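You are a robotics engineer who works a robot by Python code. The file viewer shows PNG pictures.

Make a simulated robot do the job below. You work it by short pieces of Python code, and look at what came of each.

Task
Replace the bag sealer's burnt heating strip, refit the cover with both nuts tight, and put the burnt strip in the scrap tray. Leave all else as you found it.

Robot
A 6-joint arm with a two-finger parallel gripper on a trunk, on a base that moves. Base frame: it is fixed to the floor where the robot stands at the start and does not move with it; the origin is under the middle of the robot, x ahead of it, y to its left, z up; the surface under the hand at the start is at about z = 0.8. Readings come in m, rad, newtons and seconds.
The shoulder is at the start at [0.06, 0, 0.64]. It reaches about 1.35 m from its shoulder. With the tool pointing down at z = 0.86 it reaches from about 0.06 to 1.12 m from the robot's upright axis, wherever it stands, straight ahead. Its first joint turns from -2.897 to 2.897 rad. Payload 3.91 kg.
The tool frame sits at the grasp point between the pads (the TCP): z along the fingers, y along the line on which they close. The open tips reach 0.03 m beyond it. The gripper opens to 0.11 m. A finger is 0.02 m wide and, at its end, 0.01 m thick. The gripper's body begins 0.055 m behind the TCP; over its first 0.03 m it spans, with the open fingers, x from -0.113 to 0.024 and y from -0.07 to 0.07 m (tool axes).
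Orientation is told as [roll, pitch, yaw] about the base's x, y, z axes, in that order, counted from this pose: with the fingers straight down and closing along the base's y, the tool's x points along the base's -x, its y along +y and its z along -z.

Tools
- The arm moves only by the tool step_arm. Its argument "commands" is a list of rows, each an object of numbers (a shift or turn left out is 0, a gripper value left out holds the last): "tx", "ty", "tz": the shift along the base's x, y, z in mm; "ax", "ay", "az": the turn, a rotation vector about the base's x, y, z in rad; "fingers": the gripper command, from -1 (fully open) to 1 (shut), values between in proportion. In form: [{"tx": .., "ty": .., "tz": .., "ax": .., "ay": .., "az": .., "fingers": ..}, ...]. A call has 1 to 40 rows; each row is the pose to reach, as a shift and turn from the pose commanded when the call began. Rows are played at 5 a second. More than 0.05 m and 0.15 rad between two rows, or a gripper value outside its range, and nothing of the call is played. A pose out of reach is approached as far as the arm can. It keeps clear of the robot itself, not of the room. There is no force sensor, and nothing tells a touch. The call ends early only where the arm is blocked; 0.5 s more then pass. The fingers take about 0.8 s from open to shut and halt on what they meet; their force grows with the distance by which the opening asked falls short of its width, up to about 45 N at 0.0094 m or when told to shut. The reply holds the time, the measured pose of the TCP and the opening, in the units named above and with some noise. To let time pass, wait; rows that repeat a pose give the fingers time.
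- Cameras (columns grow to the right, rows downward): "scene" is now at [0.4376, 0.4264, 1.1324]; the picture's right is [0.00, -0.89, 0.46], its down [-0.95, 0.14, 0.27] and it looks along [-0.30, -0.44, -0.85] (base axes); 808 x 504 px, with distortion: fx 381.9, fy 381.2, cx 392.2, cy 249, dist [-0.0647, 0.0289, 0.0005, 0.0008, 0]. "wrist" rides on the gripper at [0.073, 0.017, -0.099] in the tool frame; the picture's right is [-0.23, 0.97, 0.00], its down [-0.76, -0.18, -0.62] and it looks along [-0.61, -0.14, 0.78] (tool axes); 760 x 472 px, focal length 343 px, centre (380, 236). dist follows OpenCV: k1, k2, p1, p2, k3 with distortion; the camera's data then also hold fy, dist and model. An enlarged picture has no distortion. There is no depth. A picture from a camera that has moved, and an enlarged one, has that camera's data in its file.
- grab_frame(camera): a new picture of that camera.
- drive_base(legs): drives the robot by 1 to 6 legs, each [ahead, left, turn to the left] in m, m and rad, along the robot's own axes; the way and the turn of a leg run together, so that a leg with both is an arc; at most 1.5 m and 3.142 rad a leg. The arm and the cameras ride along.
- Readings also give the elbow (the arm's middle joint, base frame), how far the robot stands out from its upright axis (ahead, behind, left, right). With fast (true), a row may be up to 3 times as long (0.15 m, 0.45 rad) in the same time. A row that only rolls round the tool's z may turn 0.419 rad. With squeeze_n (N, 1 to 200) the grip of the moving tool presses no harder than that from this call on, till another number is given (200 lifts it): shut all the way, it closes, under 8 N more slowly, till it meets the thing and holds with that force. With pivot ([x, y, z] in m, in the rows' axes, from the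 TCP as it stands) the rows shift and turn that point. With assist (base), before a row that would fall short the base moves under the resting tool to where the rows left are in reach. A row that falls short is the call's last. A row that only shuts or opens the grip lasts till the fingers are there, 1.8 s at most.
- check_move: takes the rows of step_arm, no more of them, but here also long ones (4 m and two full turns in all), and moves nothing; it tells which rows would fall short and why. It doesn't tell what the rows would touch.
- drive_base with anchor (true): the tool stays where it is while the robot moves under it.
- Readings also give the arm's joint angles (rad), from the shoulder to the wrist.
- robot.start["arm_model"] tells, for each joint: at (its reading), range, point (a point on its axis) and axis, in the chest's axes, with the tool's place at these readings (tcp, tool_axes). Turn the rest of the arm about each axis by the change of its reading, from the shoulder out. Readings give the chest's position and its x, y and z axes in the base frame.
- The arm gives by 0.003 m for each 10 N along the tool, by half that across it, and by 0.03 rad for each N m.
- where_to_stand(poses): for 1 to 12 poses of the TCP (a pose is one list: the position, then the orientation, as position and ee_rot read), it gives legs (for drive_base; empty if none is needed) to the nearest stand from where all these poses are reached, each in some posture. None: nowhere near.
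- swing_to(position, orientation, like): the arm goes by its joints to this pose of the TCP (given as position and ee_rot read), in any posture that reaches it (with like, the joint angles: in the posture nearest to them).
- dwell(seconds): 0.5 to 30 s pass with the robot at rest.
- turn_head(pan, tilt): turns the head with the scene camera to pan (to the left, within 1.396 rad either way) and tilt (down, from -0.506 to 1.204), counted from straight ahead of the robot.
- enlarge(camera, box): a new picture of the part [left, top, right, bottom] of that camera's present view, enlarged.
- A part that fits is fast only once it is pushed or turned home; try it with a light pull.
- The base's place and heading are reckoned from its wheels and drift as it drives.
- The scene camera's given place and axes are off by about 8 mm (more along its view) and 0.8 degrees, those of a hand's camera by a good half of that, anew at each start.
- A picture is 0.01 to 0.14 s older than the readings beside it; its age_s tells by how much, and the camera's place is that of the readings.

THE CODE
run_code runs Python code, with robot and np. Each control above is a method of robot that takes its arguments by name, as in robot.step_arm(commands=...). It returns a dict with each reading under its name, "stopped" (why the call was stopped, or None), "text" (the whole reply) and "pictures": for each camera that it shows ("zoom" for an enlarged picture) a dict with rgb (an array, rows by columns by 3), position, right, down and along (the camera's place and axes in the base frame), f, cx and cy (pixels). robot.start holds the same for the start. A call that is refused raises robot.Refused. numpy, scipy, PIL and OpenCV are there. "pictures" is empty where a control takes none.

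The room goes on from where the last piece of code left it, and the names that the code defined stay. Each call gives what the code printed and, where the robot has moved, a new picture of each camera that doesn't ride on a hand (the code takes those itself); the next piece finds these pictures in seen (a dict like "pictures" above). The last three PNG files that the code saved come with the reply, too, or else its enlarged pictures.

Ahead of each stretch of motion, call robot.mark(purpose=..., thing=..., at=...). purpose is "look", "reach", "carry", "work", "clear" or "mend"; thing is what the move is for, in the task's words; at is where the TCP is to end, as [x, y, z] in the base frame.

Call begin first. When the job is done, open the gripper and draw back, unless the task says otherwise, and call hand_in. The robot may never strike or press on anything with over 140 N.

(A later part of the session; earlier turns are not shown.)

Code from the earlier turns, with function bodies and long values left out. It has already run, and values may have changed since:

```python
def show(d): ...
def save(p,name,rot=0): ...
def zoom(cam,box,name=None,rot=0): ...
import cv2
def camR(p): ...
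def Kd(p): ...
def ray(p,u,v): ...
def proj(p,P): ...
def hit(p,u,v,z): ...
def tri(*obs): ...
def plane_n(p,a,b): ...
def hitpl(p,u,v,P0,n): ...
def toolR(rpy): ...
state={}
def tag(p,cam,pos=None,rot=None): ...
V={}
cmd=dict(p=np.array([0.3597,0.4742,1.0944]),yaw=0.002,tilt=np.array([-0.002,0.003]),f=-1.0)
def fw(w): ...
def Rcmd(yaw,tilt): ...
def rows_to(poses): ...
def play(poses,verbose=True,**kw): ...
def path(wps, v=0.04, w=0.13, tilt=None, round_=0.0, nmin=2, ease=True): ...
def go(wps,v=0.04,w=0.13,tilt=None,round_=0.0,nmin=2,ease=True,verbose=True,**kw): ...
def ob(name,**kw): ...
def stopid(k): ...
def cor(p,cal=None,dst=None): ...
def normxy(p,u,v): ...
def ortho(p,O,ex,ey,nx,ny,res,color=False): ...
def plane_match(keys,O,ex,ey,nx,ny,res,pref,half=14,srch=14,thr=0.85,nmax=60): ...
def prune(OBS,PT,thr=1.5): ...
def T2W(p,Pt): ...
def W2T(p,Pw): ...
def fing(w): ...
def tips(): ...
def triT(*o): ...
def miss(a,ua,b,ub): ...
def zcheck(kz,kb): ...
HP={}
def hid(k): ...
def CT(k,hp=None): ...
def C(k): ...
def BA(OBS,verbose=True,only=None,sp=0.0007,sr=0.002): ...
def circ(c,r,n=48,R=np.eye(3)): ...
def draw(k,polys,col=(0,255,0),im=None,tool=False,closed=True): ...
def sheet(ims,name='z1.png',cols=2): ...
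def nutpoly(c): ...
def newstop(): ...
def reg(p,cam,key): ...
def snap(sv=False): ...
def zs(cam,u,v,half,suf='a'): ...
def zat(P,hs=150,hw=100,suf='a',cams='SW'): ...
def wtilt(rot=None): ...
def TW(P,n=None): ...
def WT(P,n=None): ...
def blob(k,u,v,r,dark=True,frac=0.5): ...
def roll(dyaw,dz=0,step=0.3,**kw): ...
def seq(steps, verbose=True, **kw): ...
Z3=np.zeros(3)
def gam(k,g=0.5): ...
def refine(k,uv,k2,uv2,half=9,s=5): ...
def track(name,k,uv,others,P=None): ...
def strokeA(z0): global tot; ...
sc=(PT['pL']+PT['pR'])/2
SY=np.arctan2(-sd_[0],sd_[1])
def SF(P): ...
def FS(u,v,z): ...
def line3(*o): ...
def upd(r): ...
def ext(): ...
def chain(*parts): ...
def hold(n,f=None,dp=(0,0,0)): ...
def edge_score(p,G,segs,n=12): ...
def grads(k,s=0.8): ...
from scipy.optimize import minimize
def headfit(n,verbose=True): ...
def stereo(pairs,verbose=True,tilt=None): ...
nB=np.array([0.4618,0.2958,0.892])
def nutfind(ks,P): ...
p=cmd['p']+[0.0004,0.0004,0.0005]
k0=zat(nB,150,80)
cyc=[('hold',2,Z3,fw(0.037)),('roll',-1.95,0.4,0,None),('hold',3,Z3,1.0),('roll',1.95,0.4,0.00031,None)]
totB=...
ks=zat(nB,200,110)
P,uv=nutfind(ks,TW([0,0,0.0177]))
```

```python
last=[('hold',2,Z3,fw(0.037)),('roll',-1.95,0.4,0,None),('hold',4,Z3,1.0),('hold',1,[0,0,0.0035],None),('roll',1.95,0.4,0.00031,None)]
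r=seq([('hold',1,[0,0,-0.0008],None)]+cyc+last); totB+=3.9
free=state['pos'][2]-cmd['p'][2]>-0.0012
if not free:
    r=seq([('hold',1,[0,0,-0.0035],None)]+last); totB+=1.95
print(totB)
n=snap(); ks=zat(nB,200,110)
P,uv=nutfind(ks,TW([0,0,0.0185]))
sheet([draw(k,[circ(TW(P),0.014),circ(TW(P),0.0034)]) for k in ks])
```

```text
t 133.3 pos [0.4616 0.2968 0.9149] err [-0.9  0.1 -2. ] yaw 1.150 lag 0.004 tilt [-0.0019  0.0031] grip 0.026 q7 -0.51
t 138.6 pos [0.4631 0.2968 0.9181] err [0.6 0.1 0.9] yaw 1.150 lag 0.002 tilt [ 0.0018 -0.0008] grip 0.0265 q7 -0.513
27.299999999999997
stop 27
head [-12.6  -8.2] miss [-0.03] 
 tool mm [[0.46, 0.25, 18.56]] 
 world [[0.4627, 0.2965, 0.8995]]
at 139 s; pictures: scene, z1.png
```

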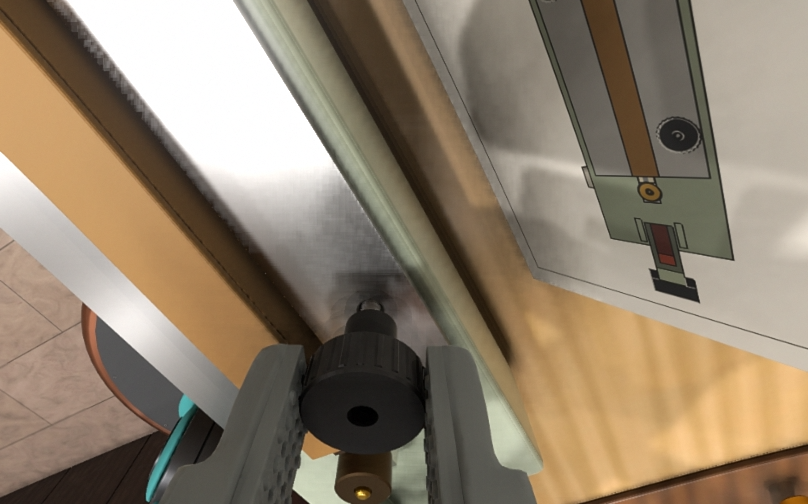

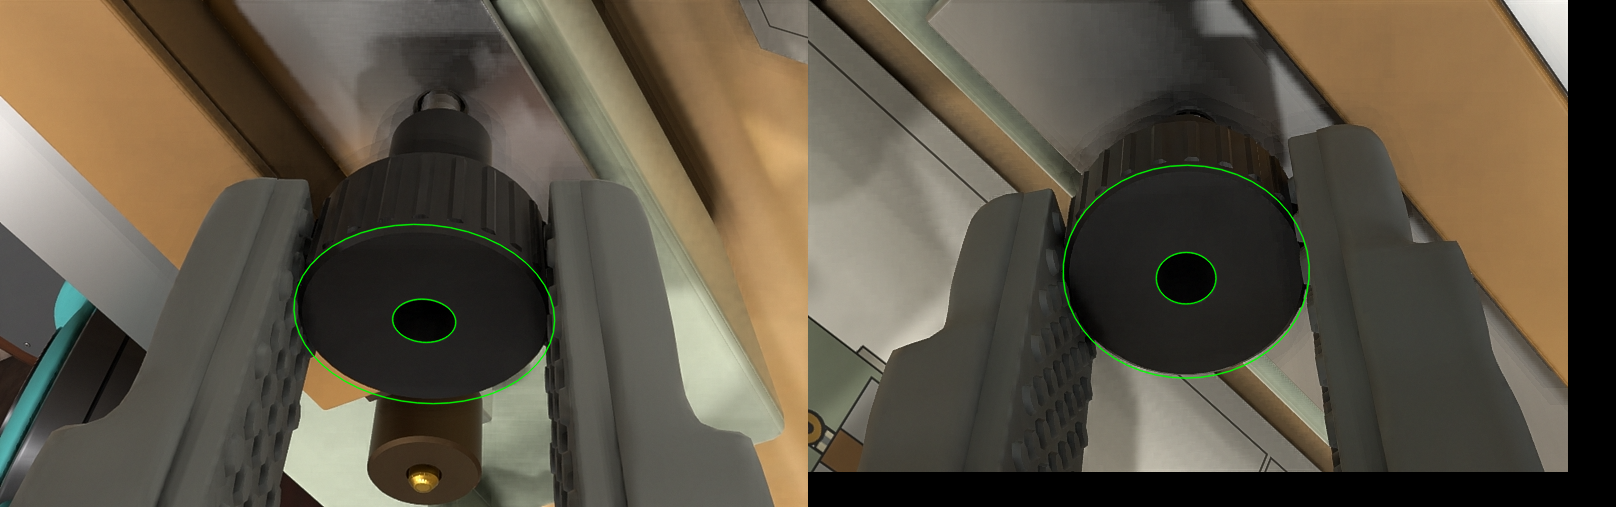

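```python
robot.mark(purpose='carry',thing='far nut to the bench',at=[0.39,0.612,0.848])
ps=chain(lambda:path([(None,None,0.94)],v=0.015,ease=False),
         lambda:path([(0.459,0.315,0.958),(0.395,0.585,0.945),(0.39,0.612,0.90),(0.39,0.612,0.856)],v=0.045,round_=0.6,tilt=(-0.002,-0.001)),
         lambda:hold(3,None,(0,0,-0.0098)))
play(ps); print(wtilt())
n=snap(); ks=zat(TW([0,0,0.035]),150,110)
sheet([V[k]['rgb'] for k in ks])
```

```text
t 141.9 pos [0.3894 0.6121 0.8479] err mm [-0.6  0.1  1.7] rot [-0.002  0.002  1.147] cmdyaw 1.150 grip 0.0265 q [-1.079  0.204  0.     1.738 -0.003  1.201 -0.066]
[-0.0026 -0.001 ]
stop 28
at 142 s; pictures: scene, z1.png
```

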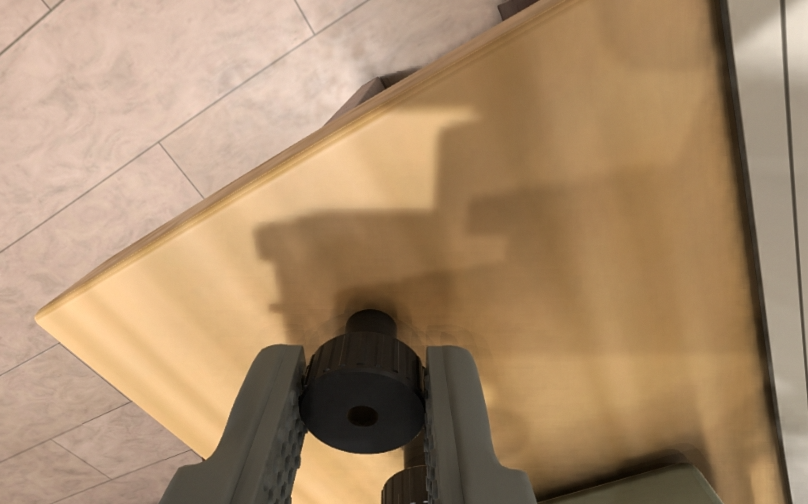

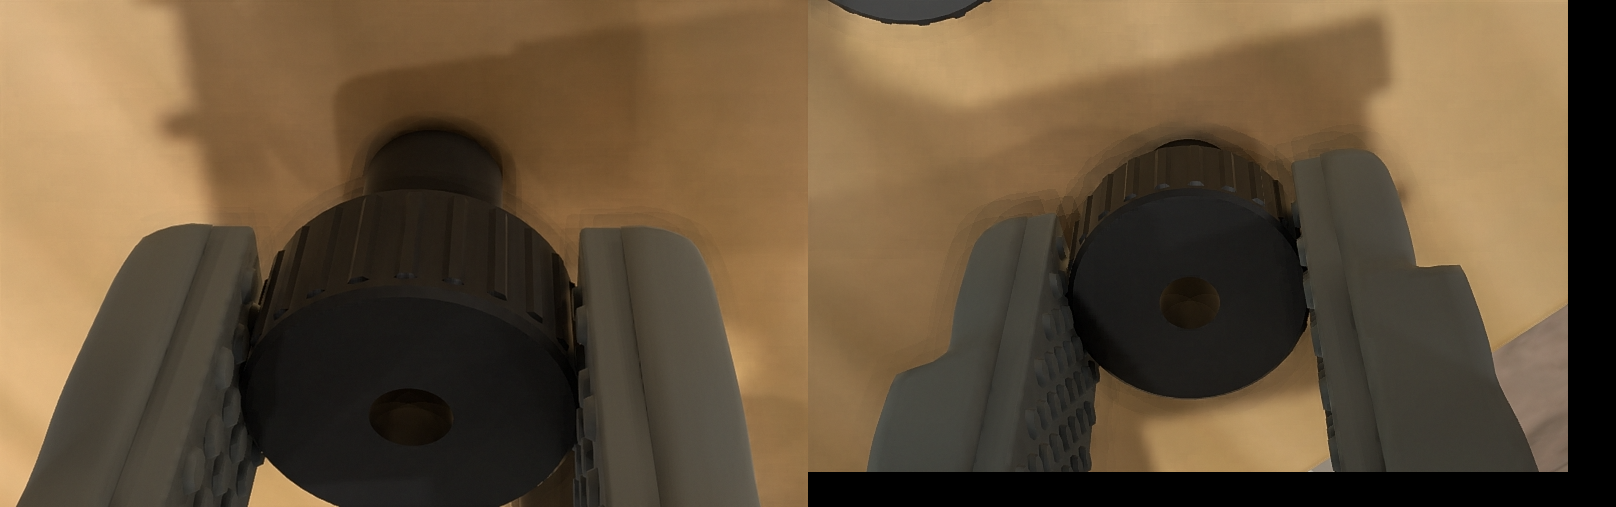

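```python
nutB_rest=TW([0.0005,0.0002,0.0186]); print(nutB_rest)
robot.mark(purpose='clear',thing='far nut',at=[0.39,0.612,0.90])
play(chain(lambda:hold(1,None,(0,0,0.001)),lambda:hold(2,fw(0.04)),lambda:path([(None,None,0.90)],v=0.035,ease=False)))
n=snap(); kB=zat(nutB_rest,120,80)
YW=SY+np.pi/2
robot.mark(purpose='reach',thing='cover',at=[sc[0],sc[1],0.894])
go([(0.395,0.585,0.945,1.25),(sc[0],sc[1]+0.02,0.945,YW),(sc[0],sc[1],0.93,YW)],v=0.045,round_=0.6); print(wtilt())
n=snap(True)
sheet([V[k]['rgb'] for k in kB])
```

```text
[0.389  0.6117 0.8293]
t 143.7 pos [0.3905 0.6129 0.9008] err mm [0.5 0.9 0.8] rot [-0.002  0.004  1.147] cmdyaw 1.150 grip 0.0403 q [-1.077  0.185  0.     1.663 -0.002  1.295 -0.068]
stop 29
t 145.8 pos [0.4254 0.359  0.9313] err mm [-0.448   0.5384  1.3   ] rot [0.    0.    1.635] cmdyaw 1.642 grip 0.0403 q [-0.778 -0.129  0.     1.96   0.     1.309 -0.855]
[ 0. -0.]
stop 30
at 146 s; pictures: scene, w.png, z1.png
```

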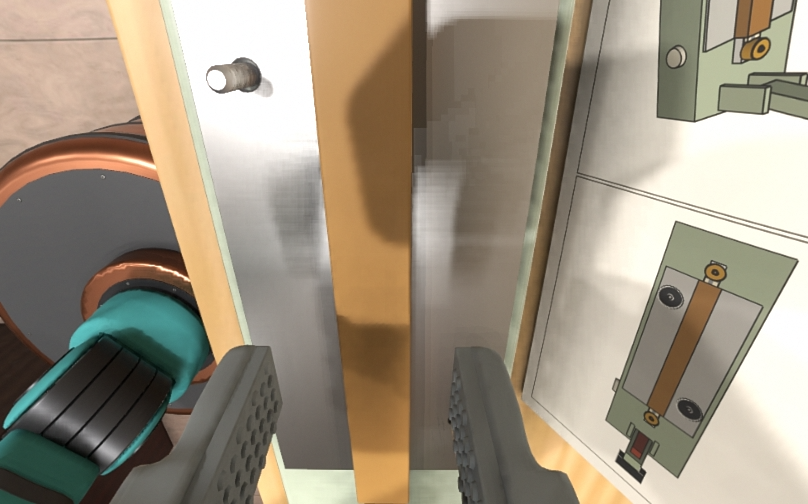

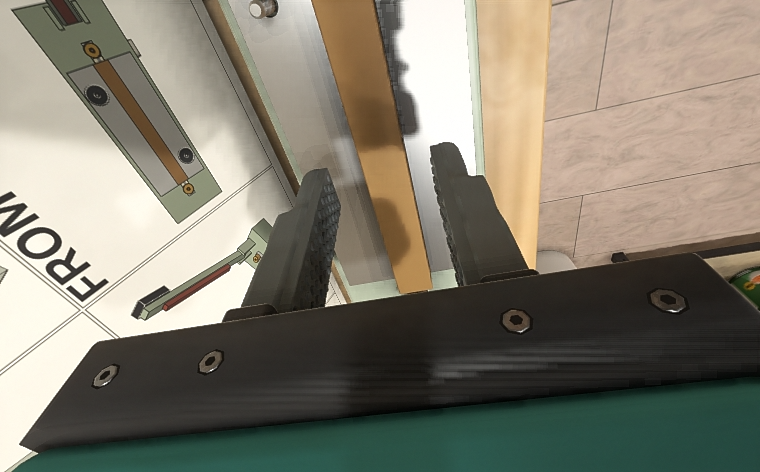

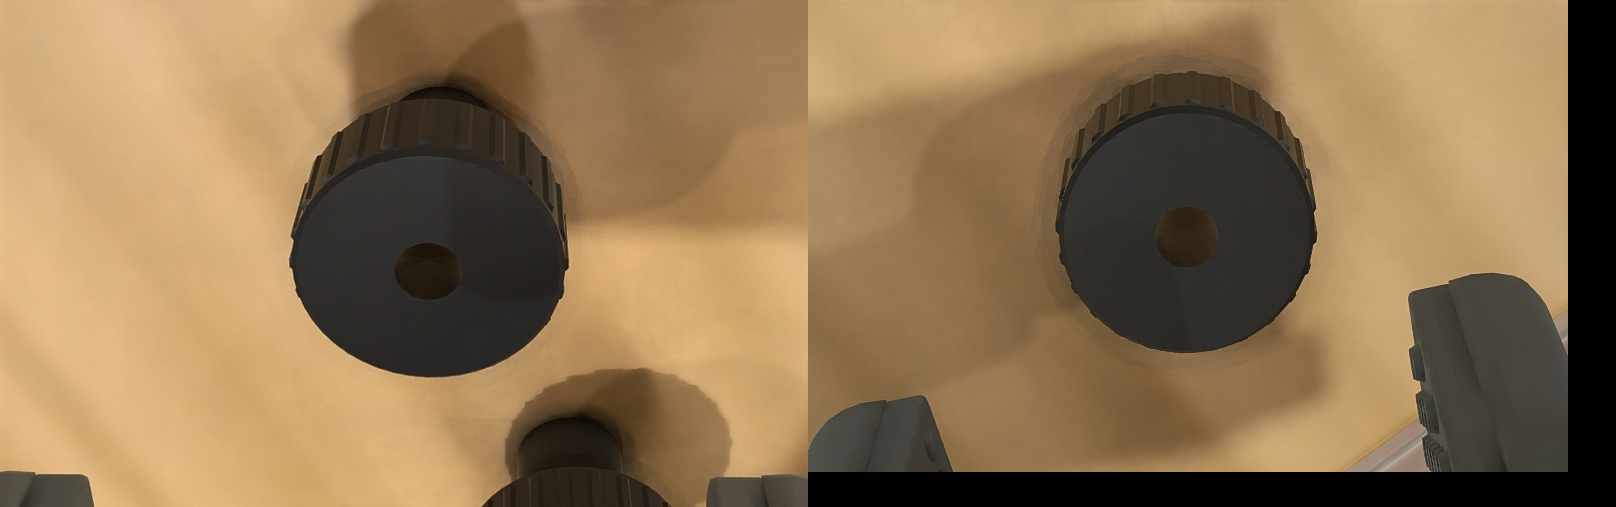

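```python
P=stereo([('S29a',(428.5,271),'W29a',(378.5,237))]); nutB_rest=TW(P[0],29)
HP['30']=headfit(30)
def fit_rigid(keys,segs_fn,x0,steps,rng=3,hp_free=True,verbose=True,sig=0.9):
    # segs_fn(x)-> list of 3D segments in the tool frame ; maximises edge strength
    G={k:grads(k,sig) for k in keys}; steps=np.array(steps,float); nx=len(x0); h=[hid(k) for k in keys if k[0]=='S']
    hp0=HP.get(h[0],np.zeros(2)) if h else np.zeros(2)
    def f(y):
        x=np.array(x0)+y[:nx]*steps; hp=hp0+[y[nx]*0.001*hp_free,0]; segs=segs_fn(x)
        return -sum(edge_score(CT(k,hp) if k[0]=='S' else CT(k),G[k],segs[k[0]] if isinstance(segs,dict) else segs,20) for k in keys)
    rs=np.random.RandomState(0); cands=[np.zeros(nx+1)]+[rs.uniform(-rng,rng,nx+1) for _ in range(250)]
    cands.sort(key=f); best=None
    for c in cands[:4]:
        o=minimize(f,c,method='Nelder-Mead',options=dict(xatol=0.03,fatol=1e-3,initial_simplex=c+np.vstack([np.zeros(nx+1),np.eye(nx+1)*0.6])))
        if best is None or o.fun<best.fun: best=o
    if h: HP[h[0]]=hp0+[best.x[nx]*0.001*hp_free,0]
    x=np.array(x0)+best.x[:nx]*steps
    if verbose: print('fit',(x*1000).round(2),'score',round(best.fun,2),'head',(HP[h[0]]*1000).round(1) if h else '')
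    return x
def pl(x,pts):
    # x=(dx,dy,dz,yaw) in tool frame ; pts in (along,across,down)
    c,s_=np.cos(x[3]),np.sin(x[3]); pts=np.array(pts,float)
    return np.c_[x[0]+c*pts[:,0]-s_*pts[:,1],x[1]+s_*pts[:,0]+c*pts[:,1],x[2]+pts[:,2]]
c0=WT(FS(0,0,0.878)); print(c0, WT(FS(-0.031,0.065,0.8805)),WT(FS(0.031,-0.065,0.8805)))
def cover_polys(x):
    return [pl(x,[[-.1,-.011,0],[.1,-.011,0],[.1,.011,0],[-.1,.011,0]]),pl(x,[[-.1,-.046,.0155],[.1,-.046,.0155],[.1,.046,.0155],[-.1,.046,.0155]])]+[circ(pl(x,[[s_*.065,-s_*.031,.0155]])[0],0.004) for s_ in (1,-1)]
x=np.r_[c0,-(SY+np.pi/2-state['rot'][2])]
ks=[zs('scene',310,100,160,'a'),zs('scene',370,420,135,'b'),zs('wrist',350,70,130,'a'),zs('wrist',390,250,100,'b')]
sheet([draw(k,cover_polys(x),tool=True) for k in ks])
```

```text
head [-9.4 -8.2] miss [-0.02] 
 tool mm [[1.49, 0.81, 71.71]] 
 world [[0.3892, 0.6116, 0.8291]]
30 head [-9.1 -9.9] BA [0. 0.]
[ 0.0006 -0.0004  0.0533] [-0.0642  0.0311  0.0508] [ 0.0653 -0.0319  0.0508]
at 146 s; pictures: z1.png
```

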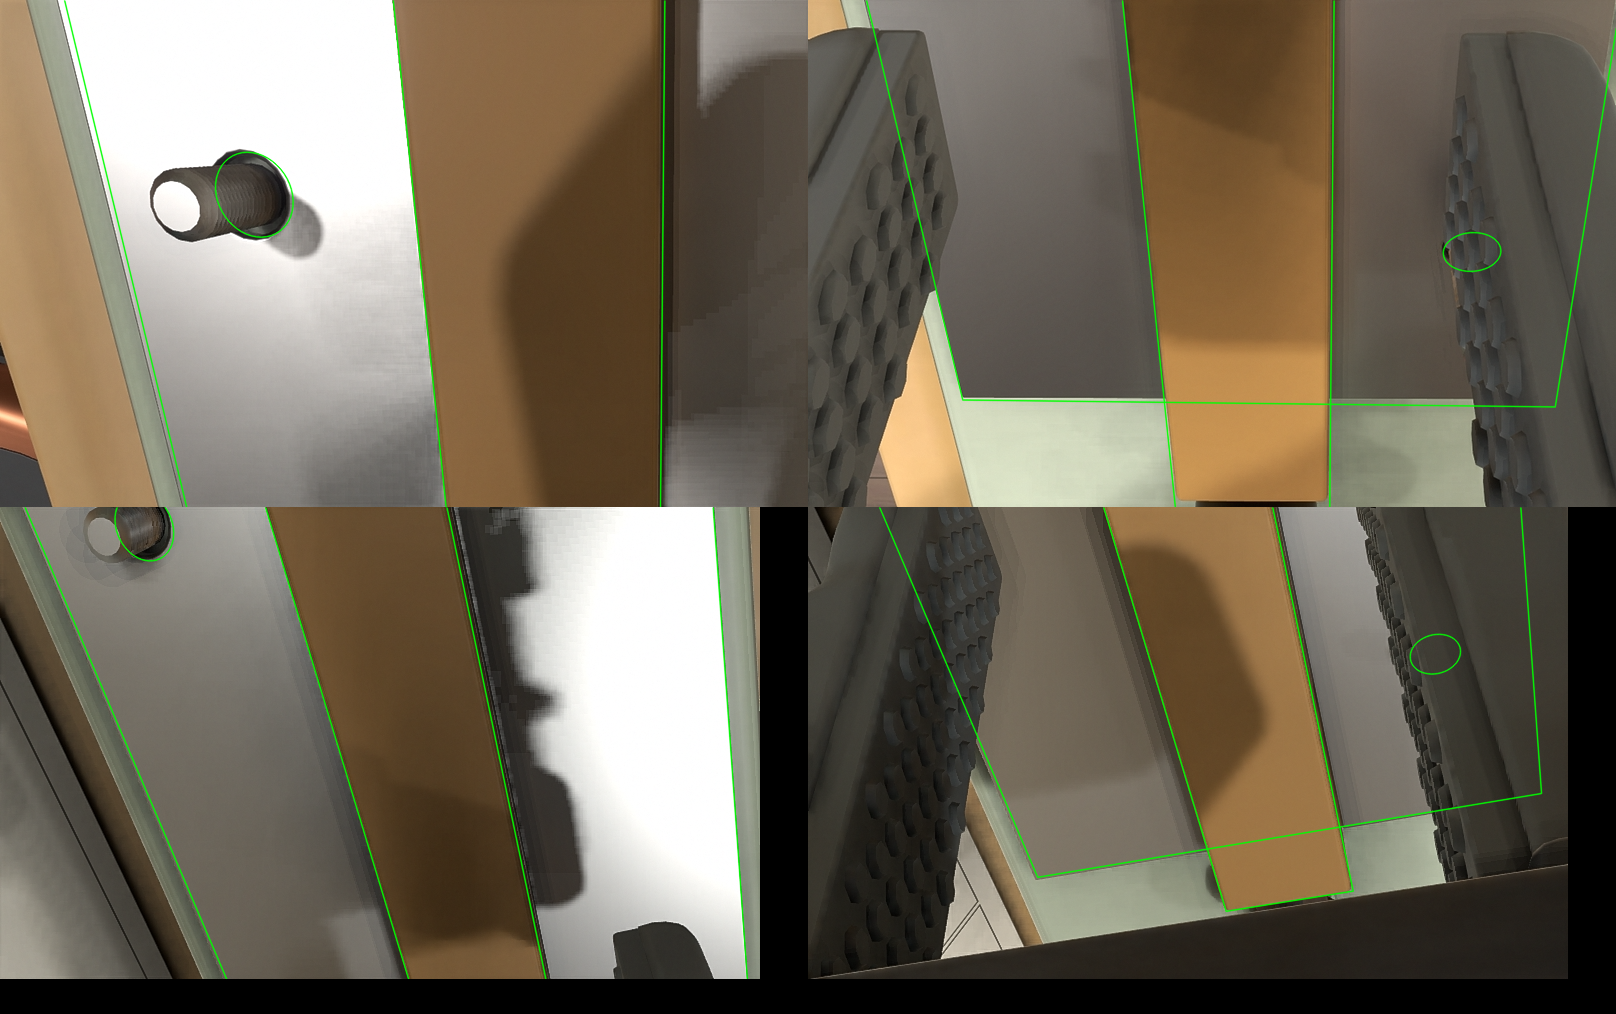

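```python
ps=chain(lambda:path([(sc[0]+0.0004,sc[1]-0.0005,0.8935,YW+0.005,fw(0.034))],v=0.02,tilt=(-0.001,-0.001)),lambda:hold(4,1.0))
play(ps,squeeze_n=30); print(wtilt())
n=snap(); nCov=n; cov_grasp=dict(cmd=dict(cmd),state=dict(state))
robot.mark(purpose='carry',thing='cover to the rack',at=[0.53,-0.10,0.85])
go([(None,None,0.93)],v=0.012); print(wtilt())
n=snap(True)
sheet([V['S%d'%nCov]['rgb'],V['W%d'%nCov]['rgb']])
```

```text
t 148.1 pos [0.4262 0.3569 0.895 ] err mm [-0.048  -1.0616  1.5   ] rot [0.003 0.003 1.64 ] cmdyaw 1.647 grip 0.022 q [-0.773 -0.117  0.     2.016 -0.002  1.246 -0.866]
[-0.0032  0.0028]
stop 31
t 149.5 pos [0.4257 0.3585 0.9307] err mm [-0.548   0.5384  0.7   ] rot [0.003 0.003 1.64 ] cmdyaw 1.647 grip 0.022 q [-0.777 -0.127  0.     1.96  -0.002  1.314 -0.864]
[-0.0032  0.0028]
stop 32
at 150 s; pictures: scene, w.png, z1.png
```

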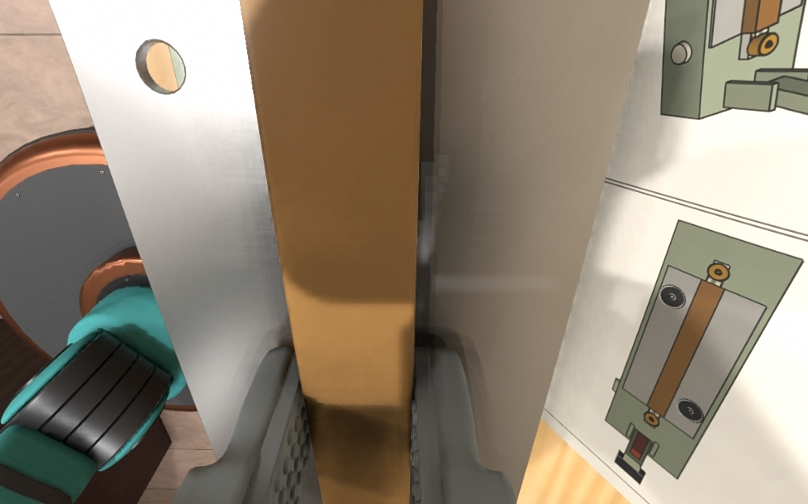

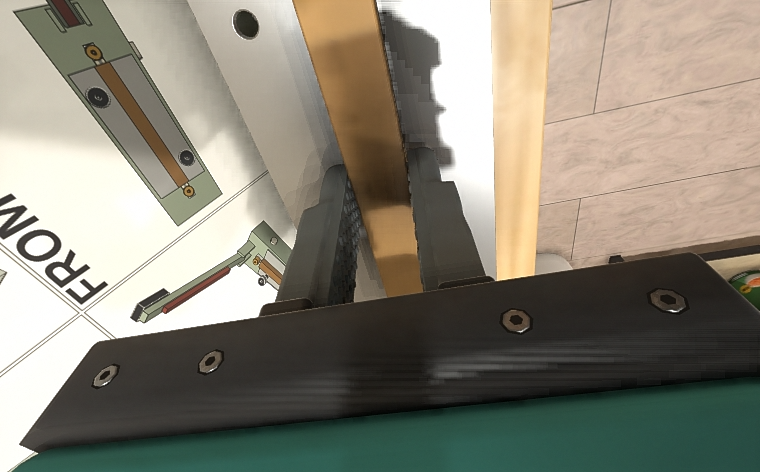

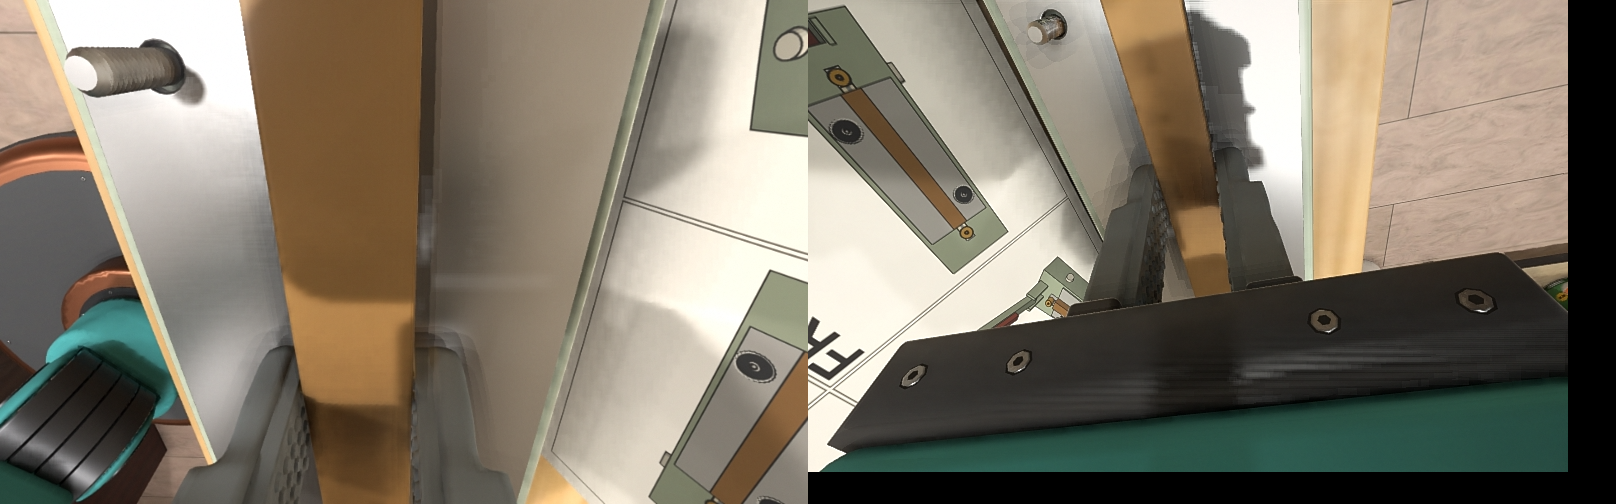

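```python
ims=[]
for k,z in (('S2',0.806),('S0',0.806),('W0',0.806),('S2',0.82),('S0',0.82),('W0',0.82)):
    im,_=ortho(C(k),np.array([0.78,0.15,z]),[0,-1,0],[-1,0,0],500,480,0.001,True); im=im.copy()
    for i in range(0,500,50):
        cv2.line(im,(i,0),(i,479),(0,255,255),1) if i%100==50 else None
        if i%100==50: cv2.putText(im,'%.1f'%(0.15-i/1000),(i+2,12),0,0.4,(255,255,255))
    for j in range(80,480,100):
        cv2.line(im,(0,j),(499,j),(0,255,255),1); cv2.putText(im,'%.1f'%(0.78-j/1000),(2,j-2),0,0.4,(255,255,255))
    ims.append(im)
sheet(ims,cols=3)
```

```text
at 150 s; pictures: z1.png
```

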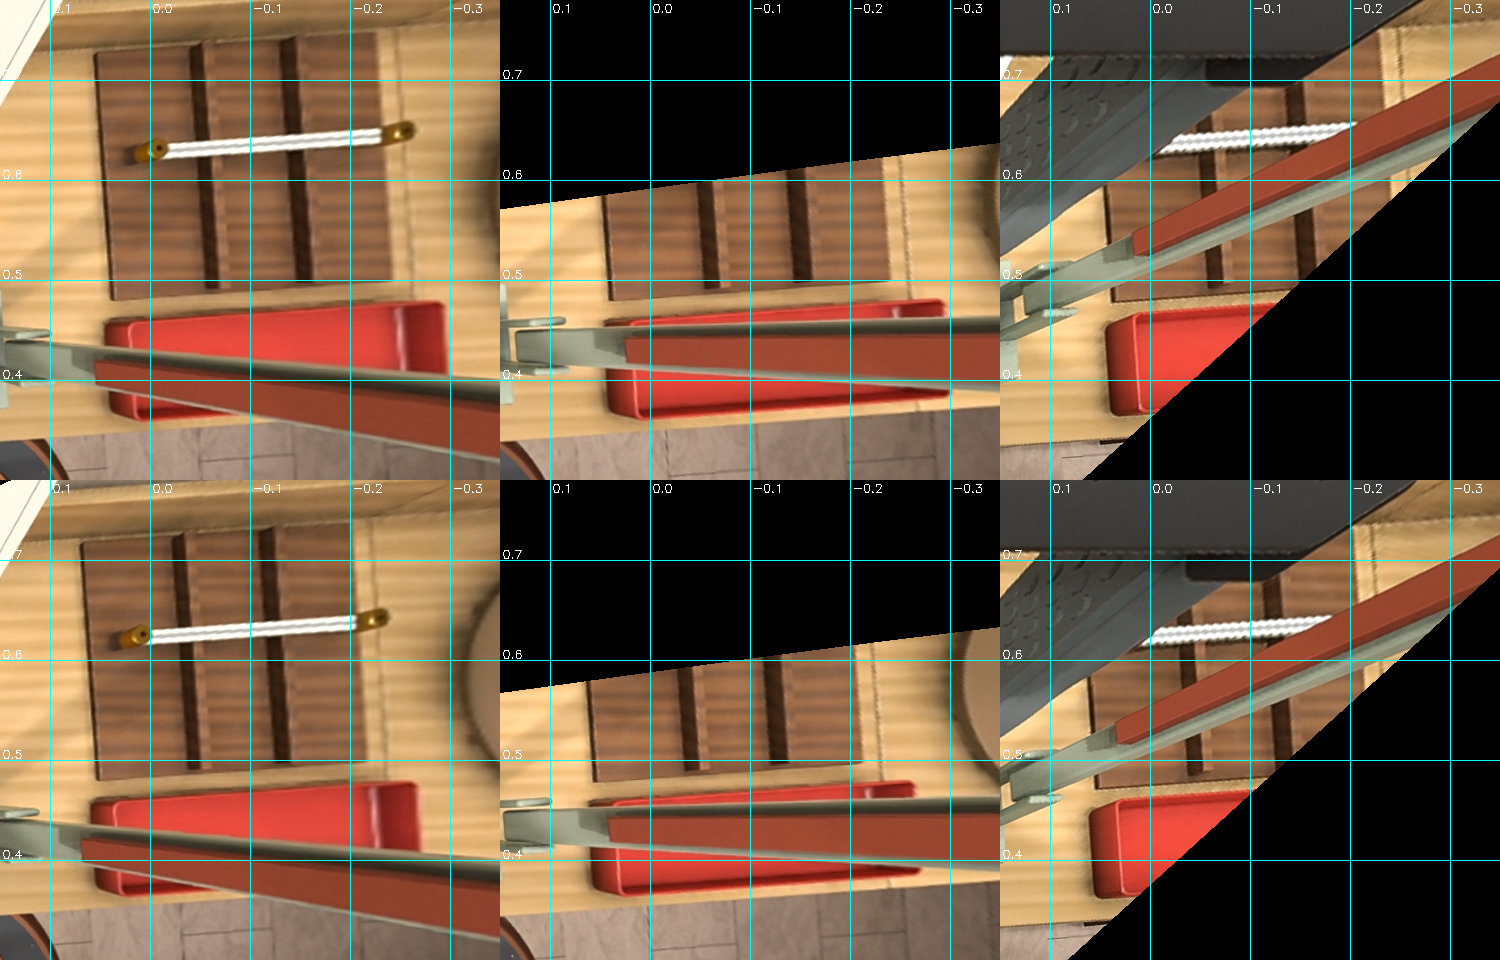

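```python
ps=path([(0.40,0.355,0.942),(0.32,0.32,0.945),(0.32,-0.03,0.945),(0.47,-0.09,0.93),(0.544,-0.10,0.885)],v=0.045,round_=0.8)
print(len(ps),robot.check_move(commands=rows_to(ps))['text'])
play(ps); print(wtilt())
n=snap(True)
```

```text
17 every row is in reach
t 154.4 pos [ 0.5445 -0.1001  0.8863] err mm [ 0.5 -0.1  1.3] rot [0.002 0.001 1.642] cmdyaw 1.647 grip 0.022 q [ 0.202 -0.143  0.     2.058 -0.002  1.225 -1.845]
[-0.0011  0.0019]
stop 33
at 154 s; pictures: scene, w.png
```

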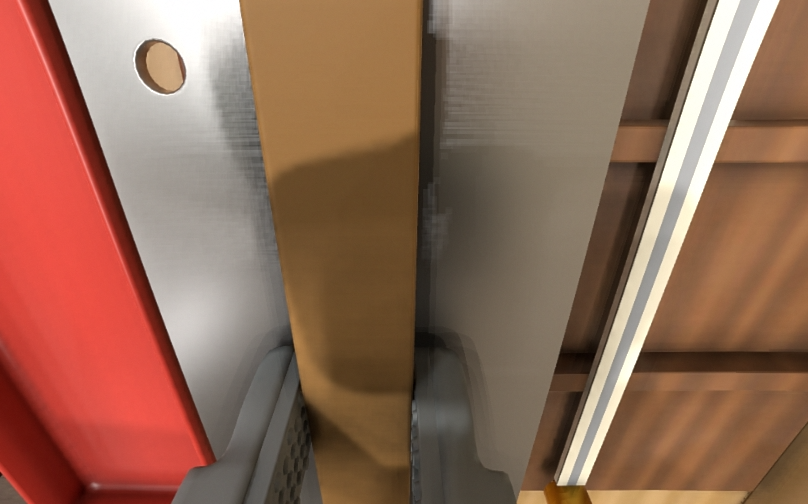

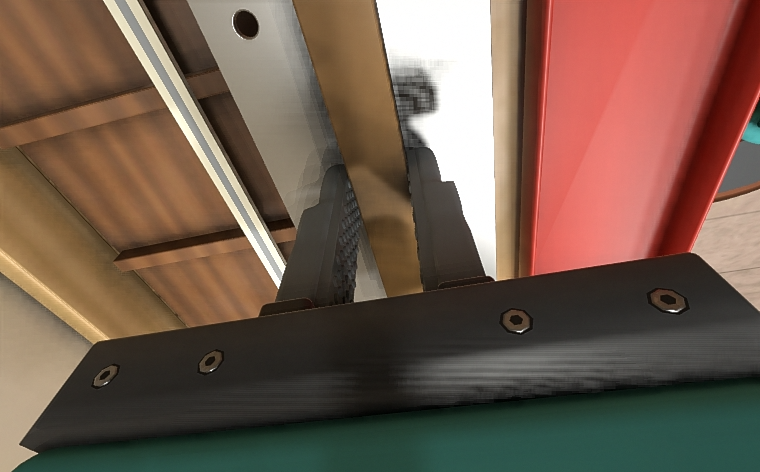

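```python
HP['33']=HP['30'].copy()
def lineX(o1,o2,at,axis):
    N=np.array([plane_n(C(k),a,b) for k,a,b in (o1,o2)]); b=np.array([n@C(k)['position'] for n,(k,_,_) in zip(N,(o1,o2))])
    e=np.eye(3)[axis]; return np.linalg.solve(np.vstack([N,e]),np.r_[b,at])
ks=[zs('scene',690,140,110,'a'),zs('scene',620,400,110,'b'),zs('wrist',130,110,110,'a'),zs('wrist',210,250,110,'b')]
print('rail1 +y edge',lineX(('S33',(735,125),(805,126)),('W33',(127,271),(250,249)),0.66,0))
print('rail1 -y edge',lineX(('S33',(720,162),(805,163)),('W33',(122,261),(243,238)),0.66,0))
print('rail2 +y edge',lineX(('S33',(640,371),(805,372)),('W33',(2,150),(160,112)),0.66,0))
print('rail2 -y edge',lineX(('S33',(630,390),(800,391)),('W33',(2,128),(150,89)),0.66,0))
sheet([V[k]['rgb'] for k in ks])
```

```text
rail1 +y edge [ 0.66   -0.0404  0.8193]
rail1 -y edge [ 0.66   -0.0499  0.8198]
rail2 +y edge [ 0.66   -0.1298  0.8171]
rail2 -y edge [ 0.66   -0.1402  0.8168]
at 154 s; pictures: z1.png
```

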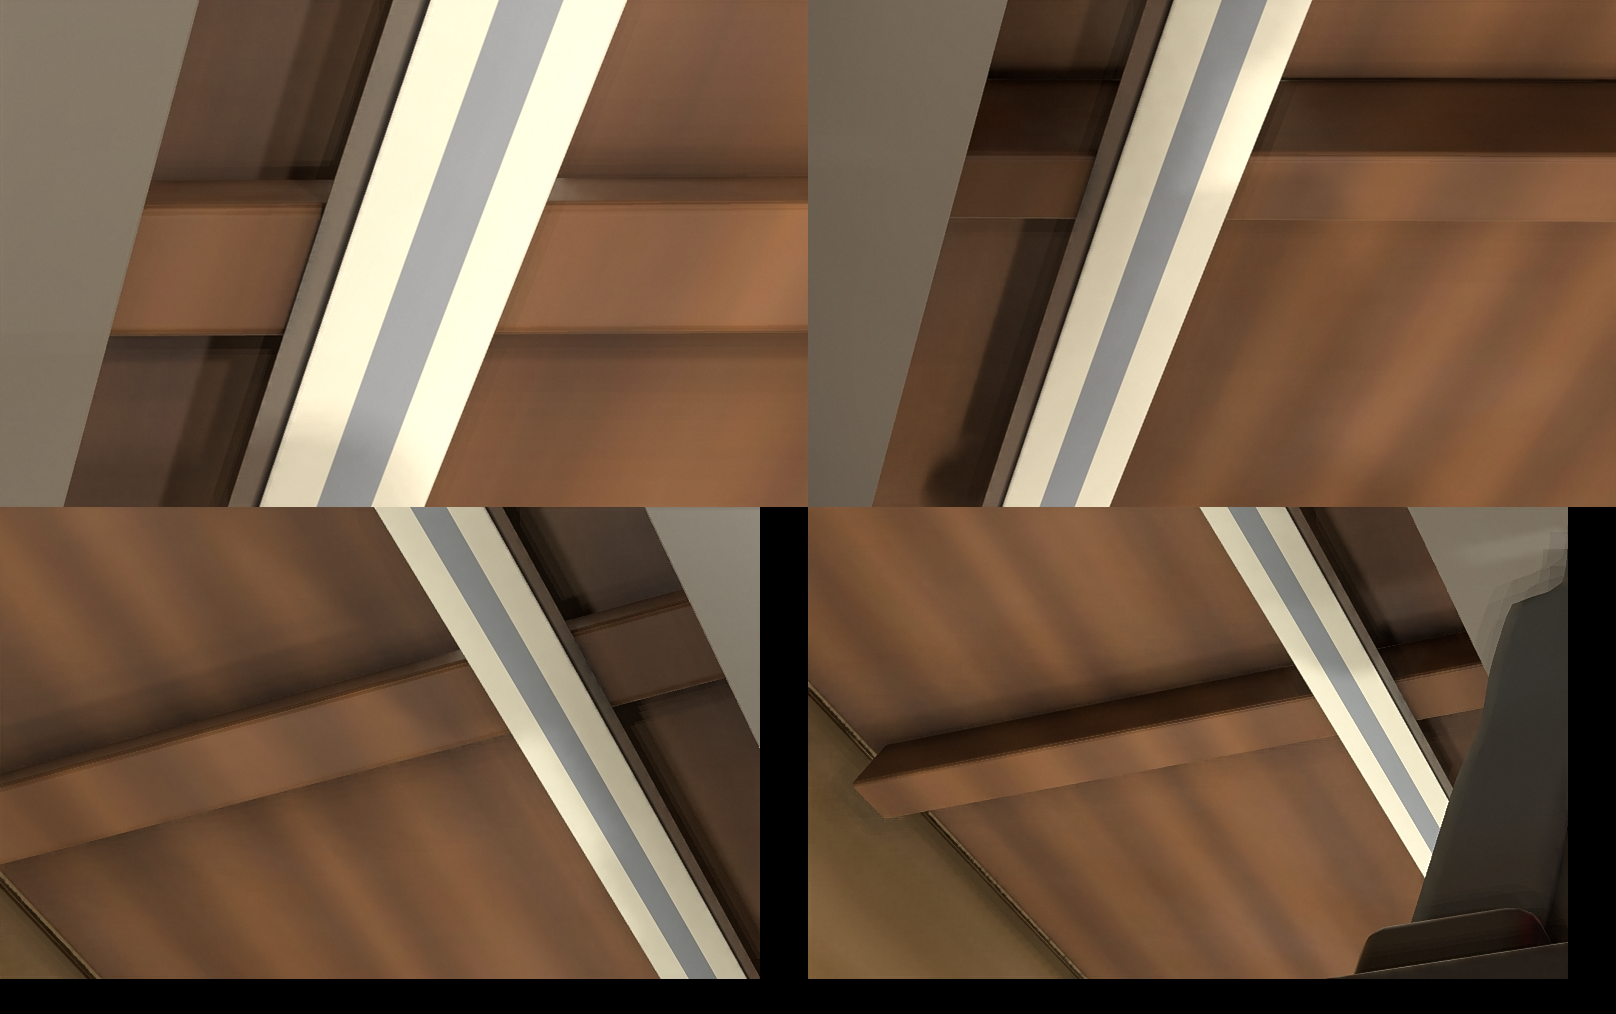

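```python
play(chain(lambda:path([(0.544,-0.0995,0.858)],v=0.015),lambda:hold(2,None,(0,0,-0.0075)))); print(wtilt())
n=snap(True)
```

```text
t 155.6 pos [ 0.545  -0.0999  0.8526] err mm [ 1.  -0.4  2.1] rot [0.002 0.001 1.642] cmdyaw 1.647 grip 0.022 q [ 0.202 -0.124  0.     2.103 -0.002  1.162 -1.845]
[-0.0011  0.0019]
stop 34
at 156 s; pictures: scene, w.png
```

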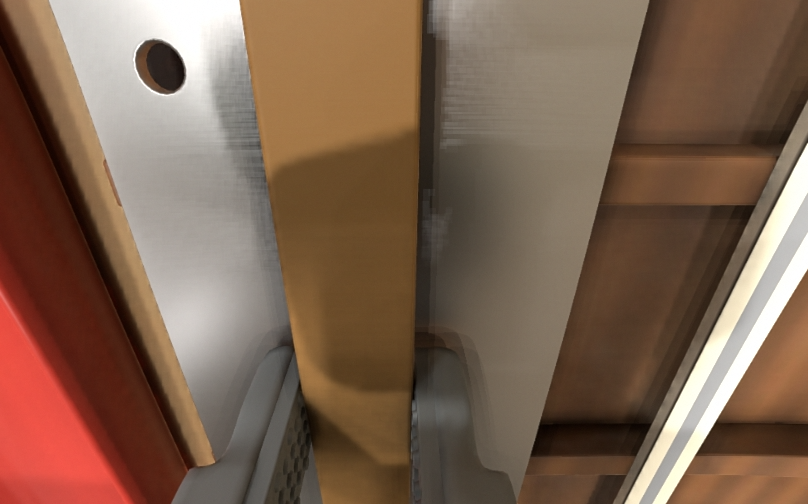

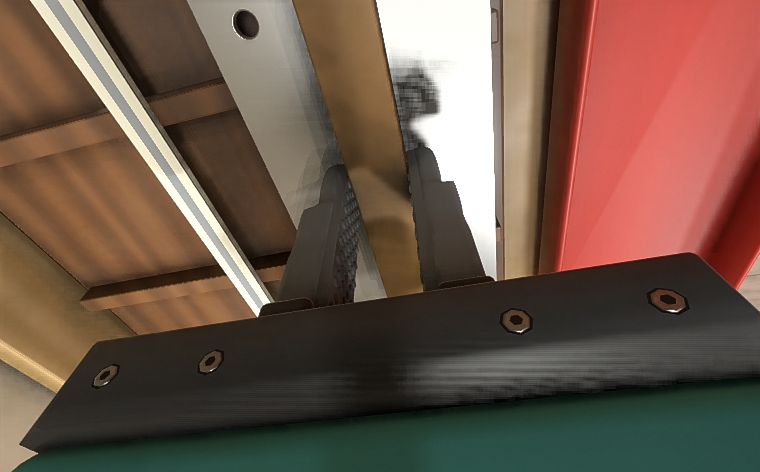

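```python
cov_rest=dict(cmd=dict(cmd),state=dict(state))
robot.mark(purpose='clear',thing='cover',at=[0.50,-0.095,0.945])
play(chain(lambda:hold(1,None,(0,0,0.0005)),lambda:hold(2,fw(0.036)),lambda:path([(None,None,0.895),(0.50,-0.095,0.945)],v=0.04,round_=0.5)))
n=snap(); nR=n
kk=[zs('wrist',200,150,200,'a'),zs('scene',620,300,190,'a')]
sheet([V['S%d'%n]['rgb'],V['W%d'%n]['rgb']]+[V[k]['rgb'] for k in kk])
robot.mark(purpose='reach',thing='burnt strip',at=[sc[0],sc[1],0.897])
go([(0.45,-0.085,0.95),(0.32,-0.03,0.95),(0.32,0.32,0.95),(sc[0]-0.015,sc[1],0.95),(sc[0],sc[1],0.935,None,fw(0.03))],v=0.045,round_=0.8); print(wtilt())
n=snap(True)
```

```text
t 157.7 pos [ 0.5034 -0.0968  0.9455] err mm [ 3.4 -1.8  0.5] rot [0.    0.002 1.643] cmdyaw 1.647 grip 0.0357 q [ 0.215 -0.234  0.     2.028 -0.002  1.346 -1.855]
stop 35
t 162.3 pos [0.4249 0.3567 0.9369] err mm [-0.948  -1.7616  1.9   ] rot [-0.005  0.004  1.641] cmdyaw 1.647 grip 0.03 q [-0.778 -0.133  0.     1.953 -0.005  1.319 -0.862]
[-0.0036 -0.0053]
stop 36
at 162 s; pictures: scene, z1.png, w.png
```

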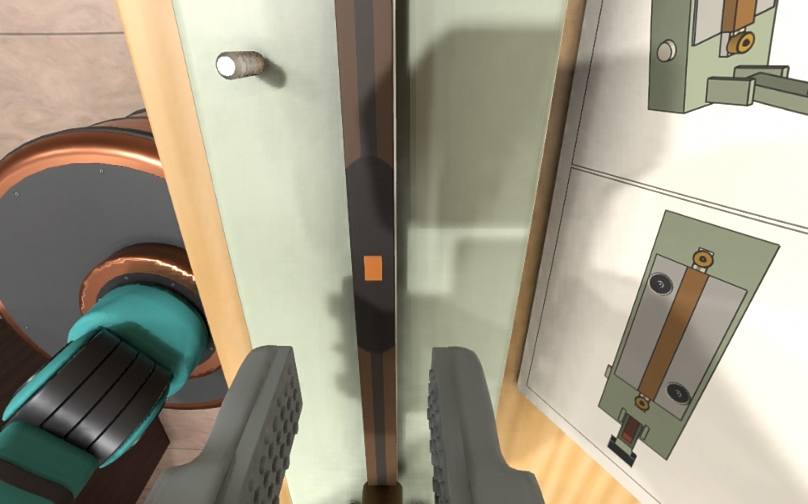

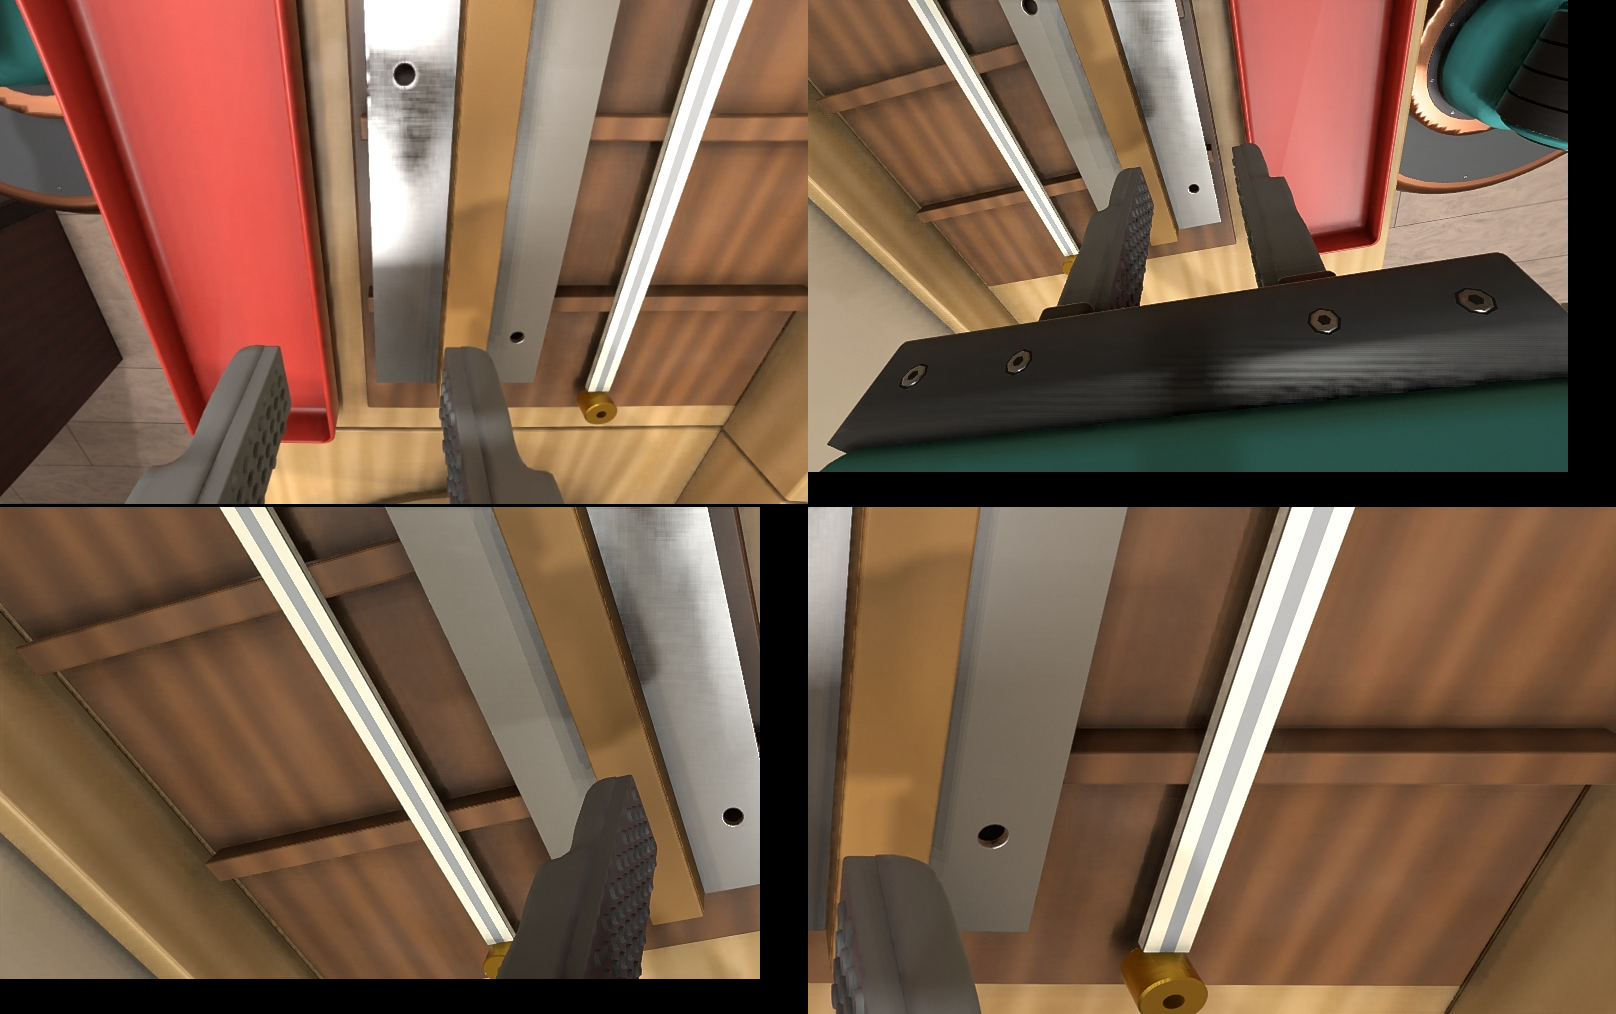

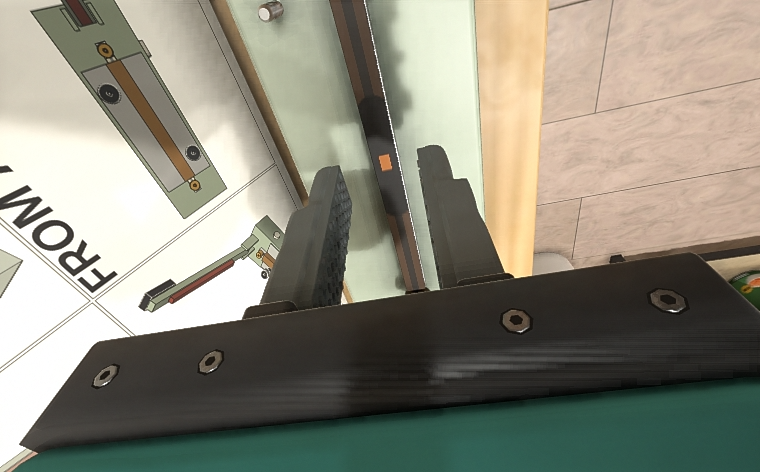

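```python
ks=[zs('scene',373,268,70,'a'),zs('wrist',385,163,64,'a'),zs('scene',300,70,130,'b'),zs('wrist',320,50,80,'b')]
sheet([gam(k,0.7) for k in ks])
sheet([V['W4a']['rgb'],V['S18']['rgb'],V['S16a']['rgb'],V['S23']['rgb']],'z2.png')
```

```text
at 162 s; pictures: z1.png, z2.png
```

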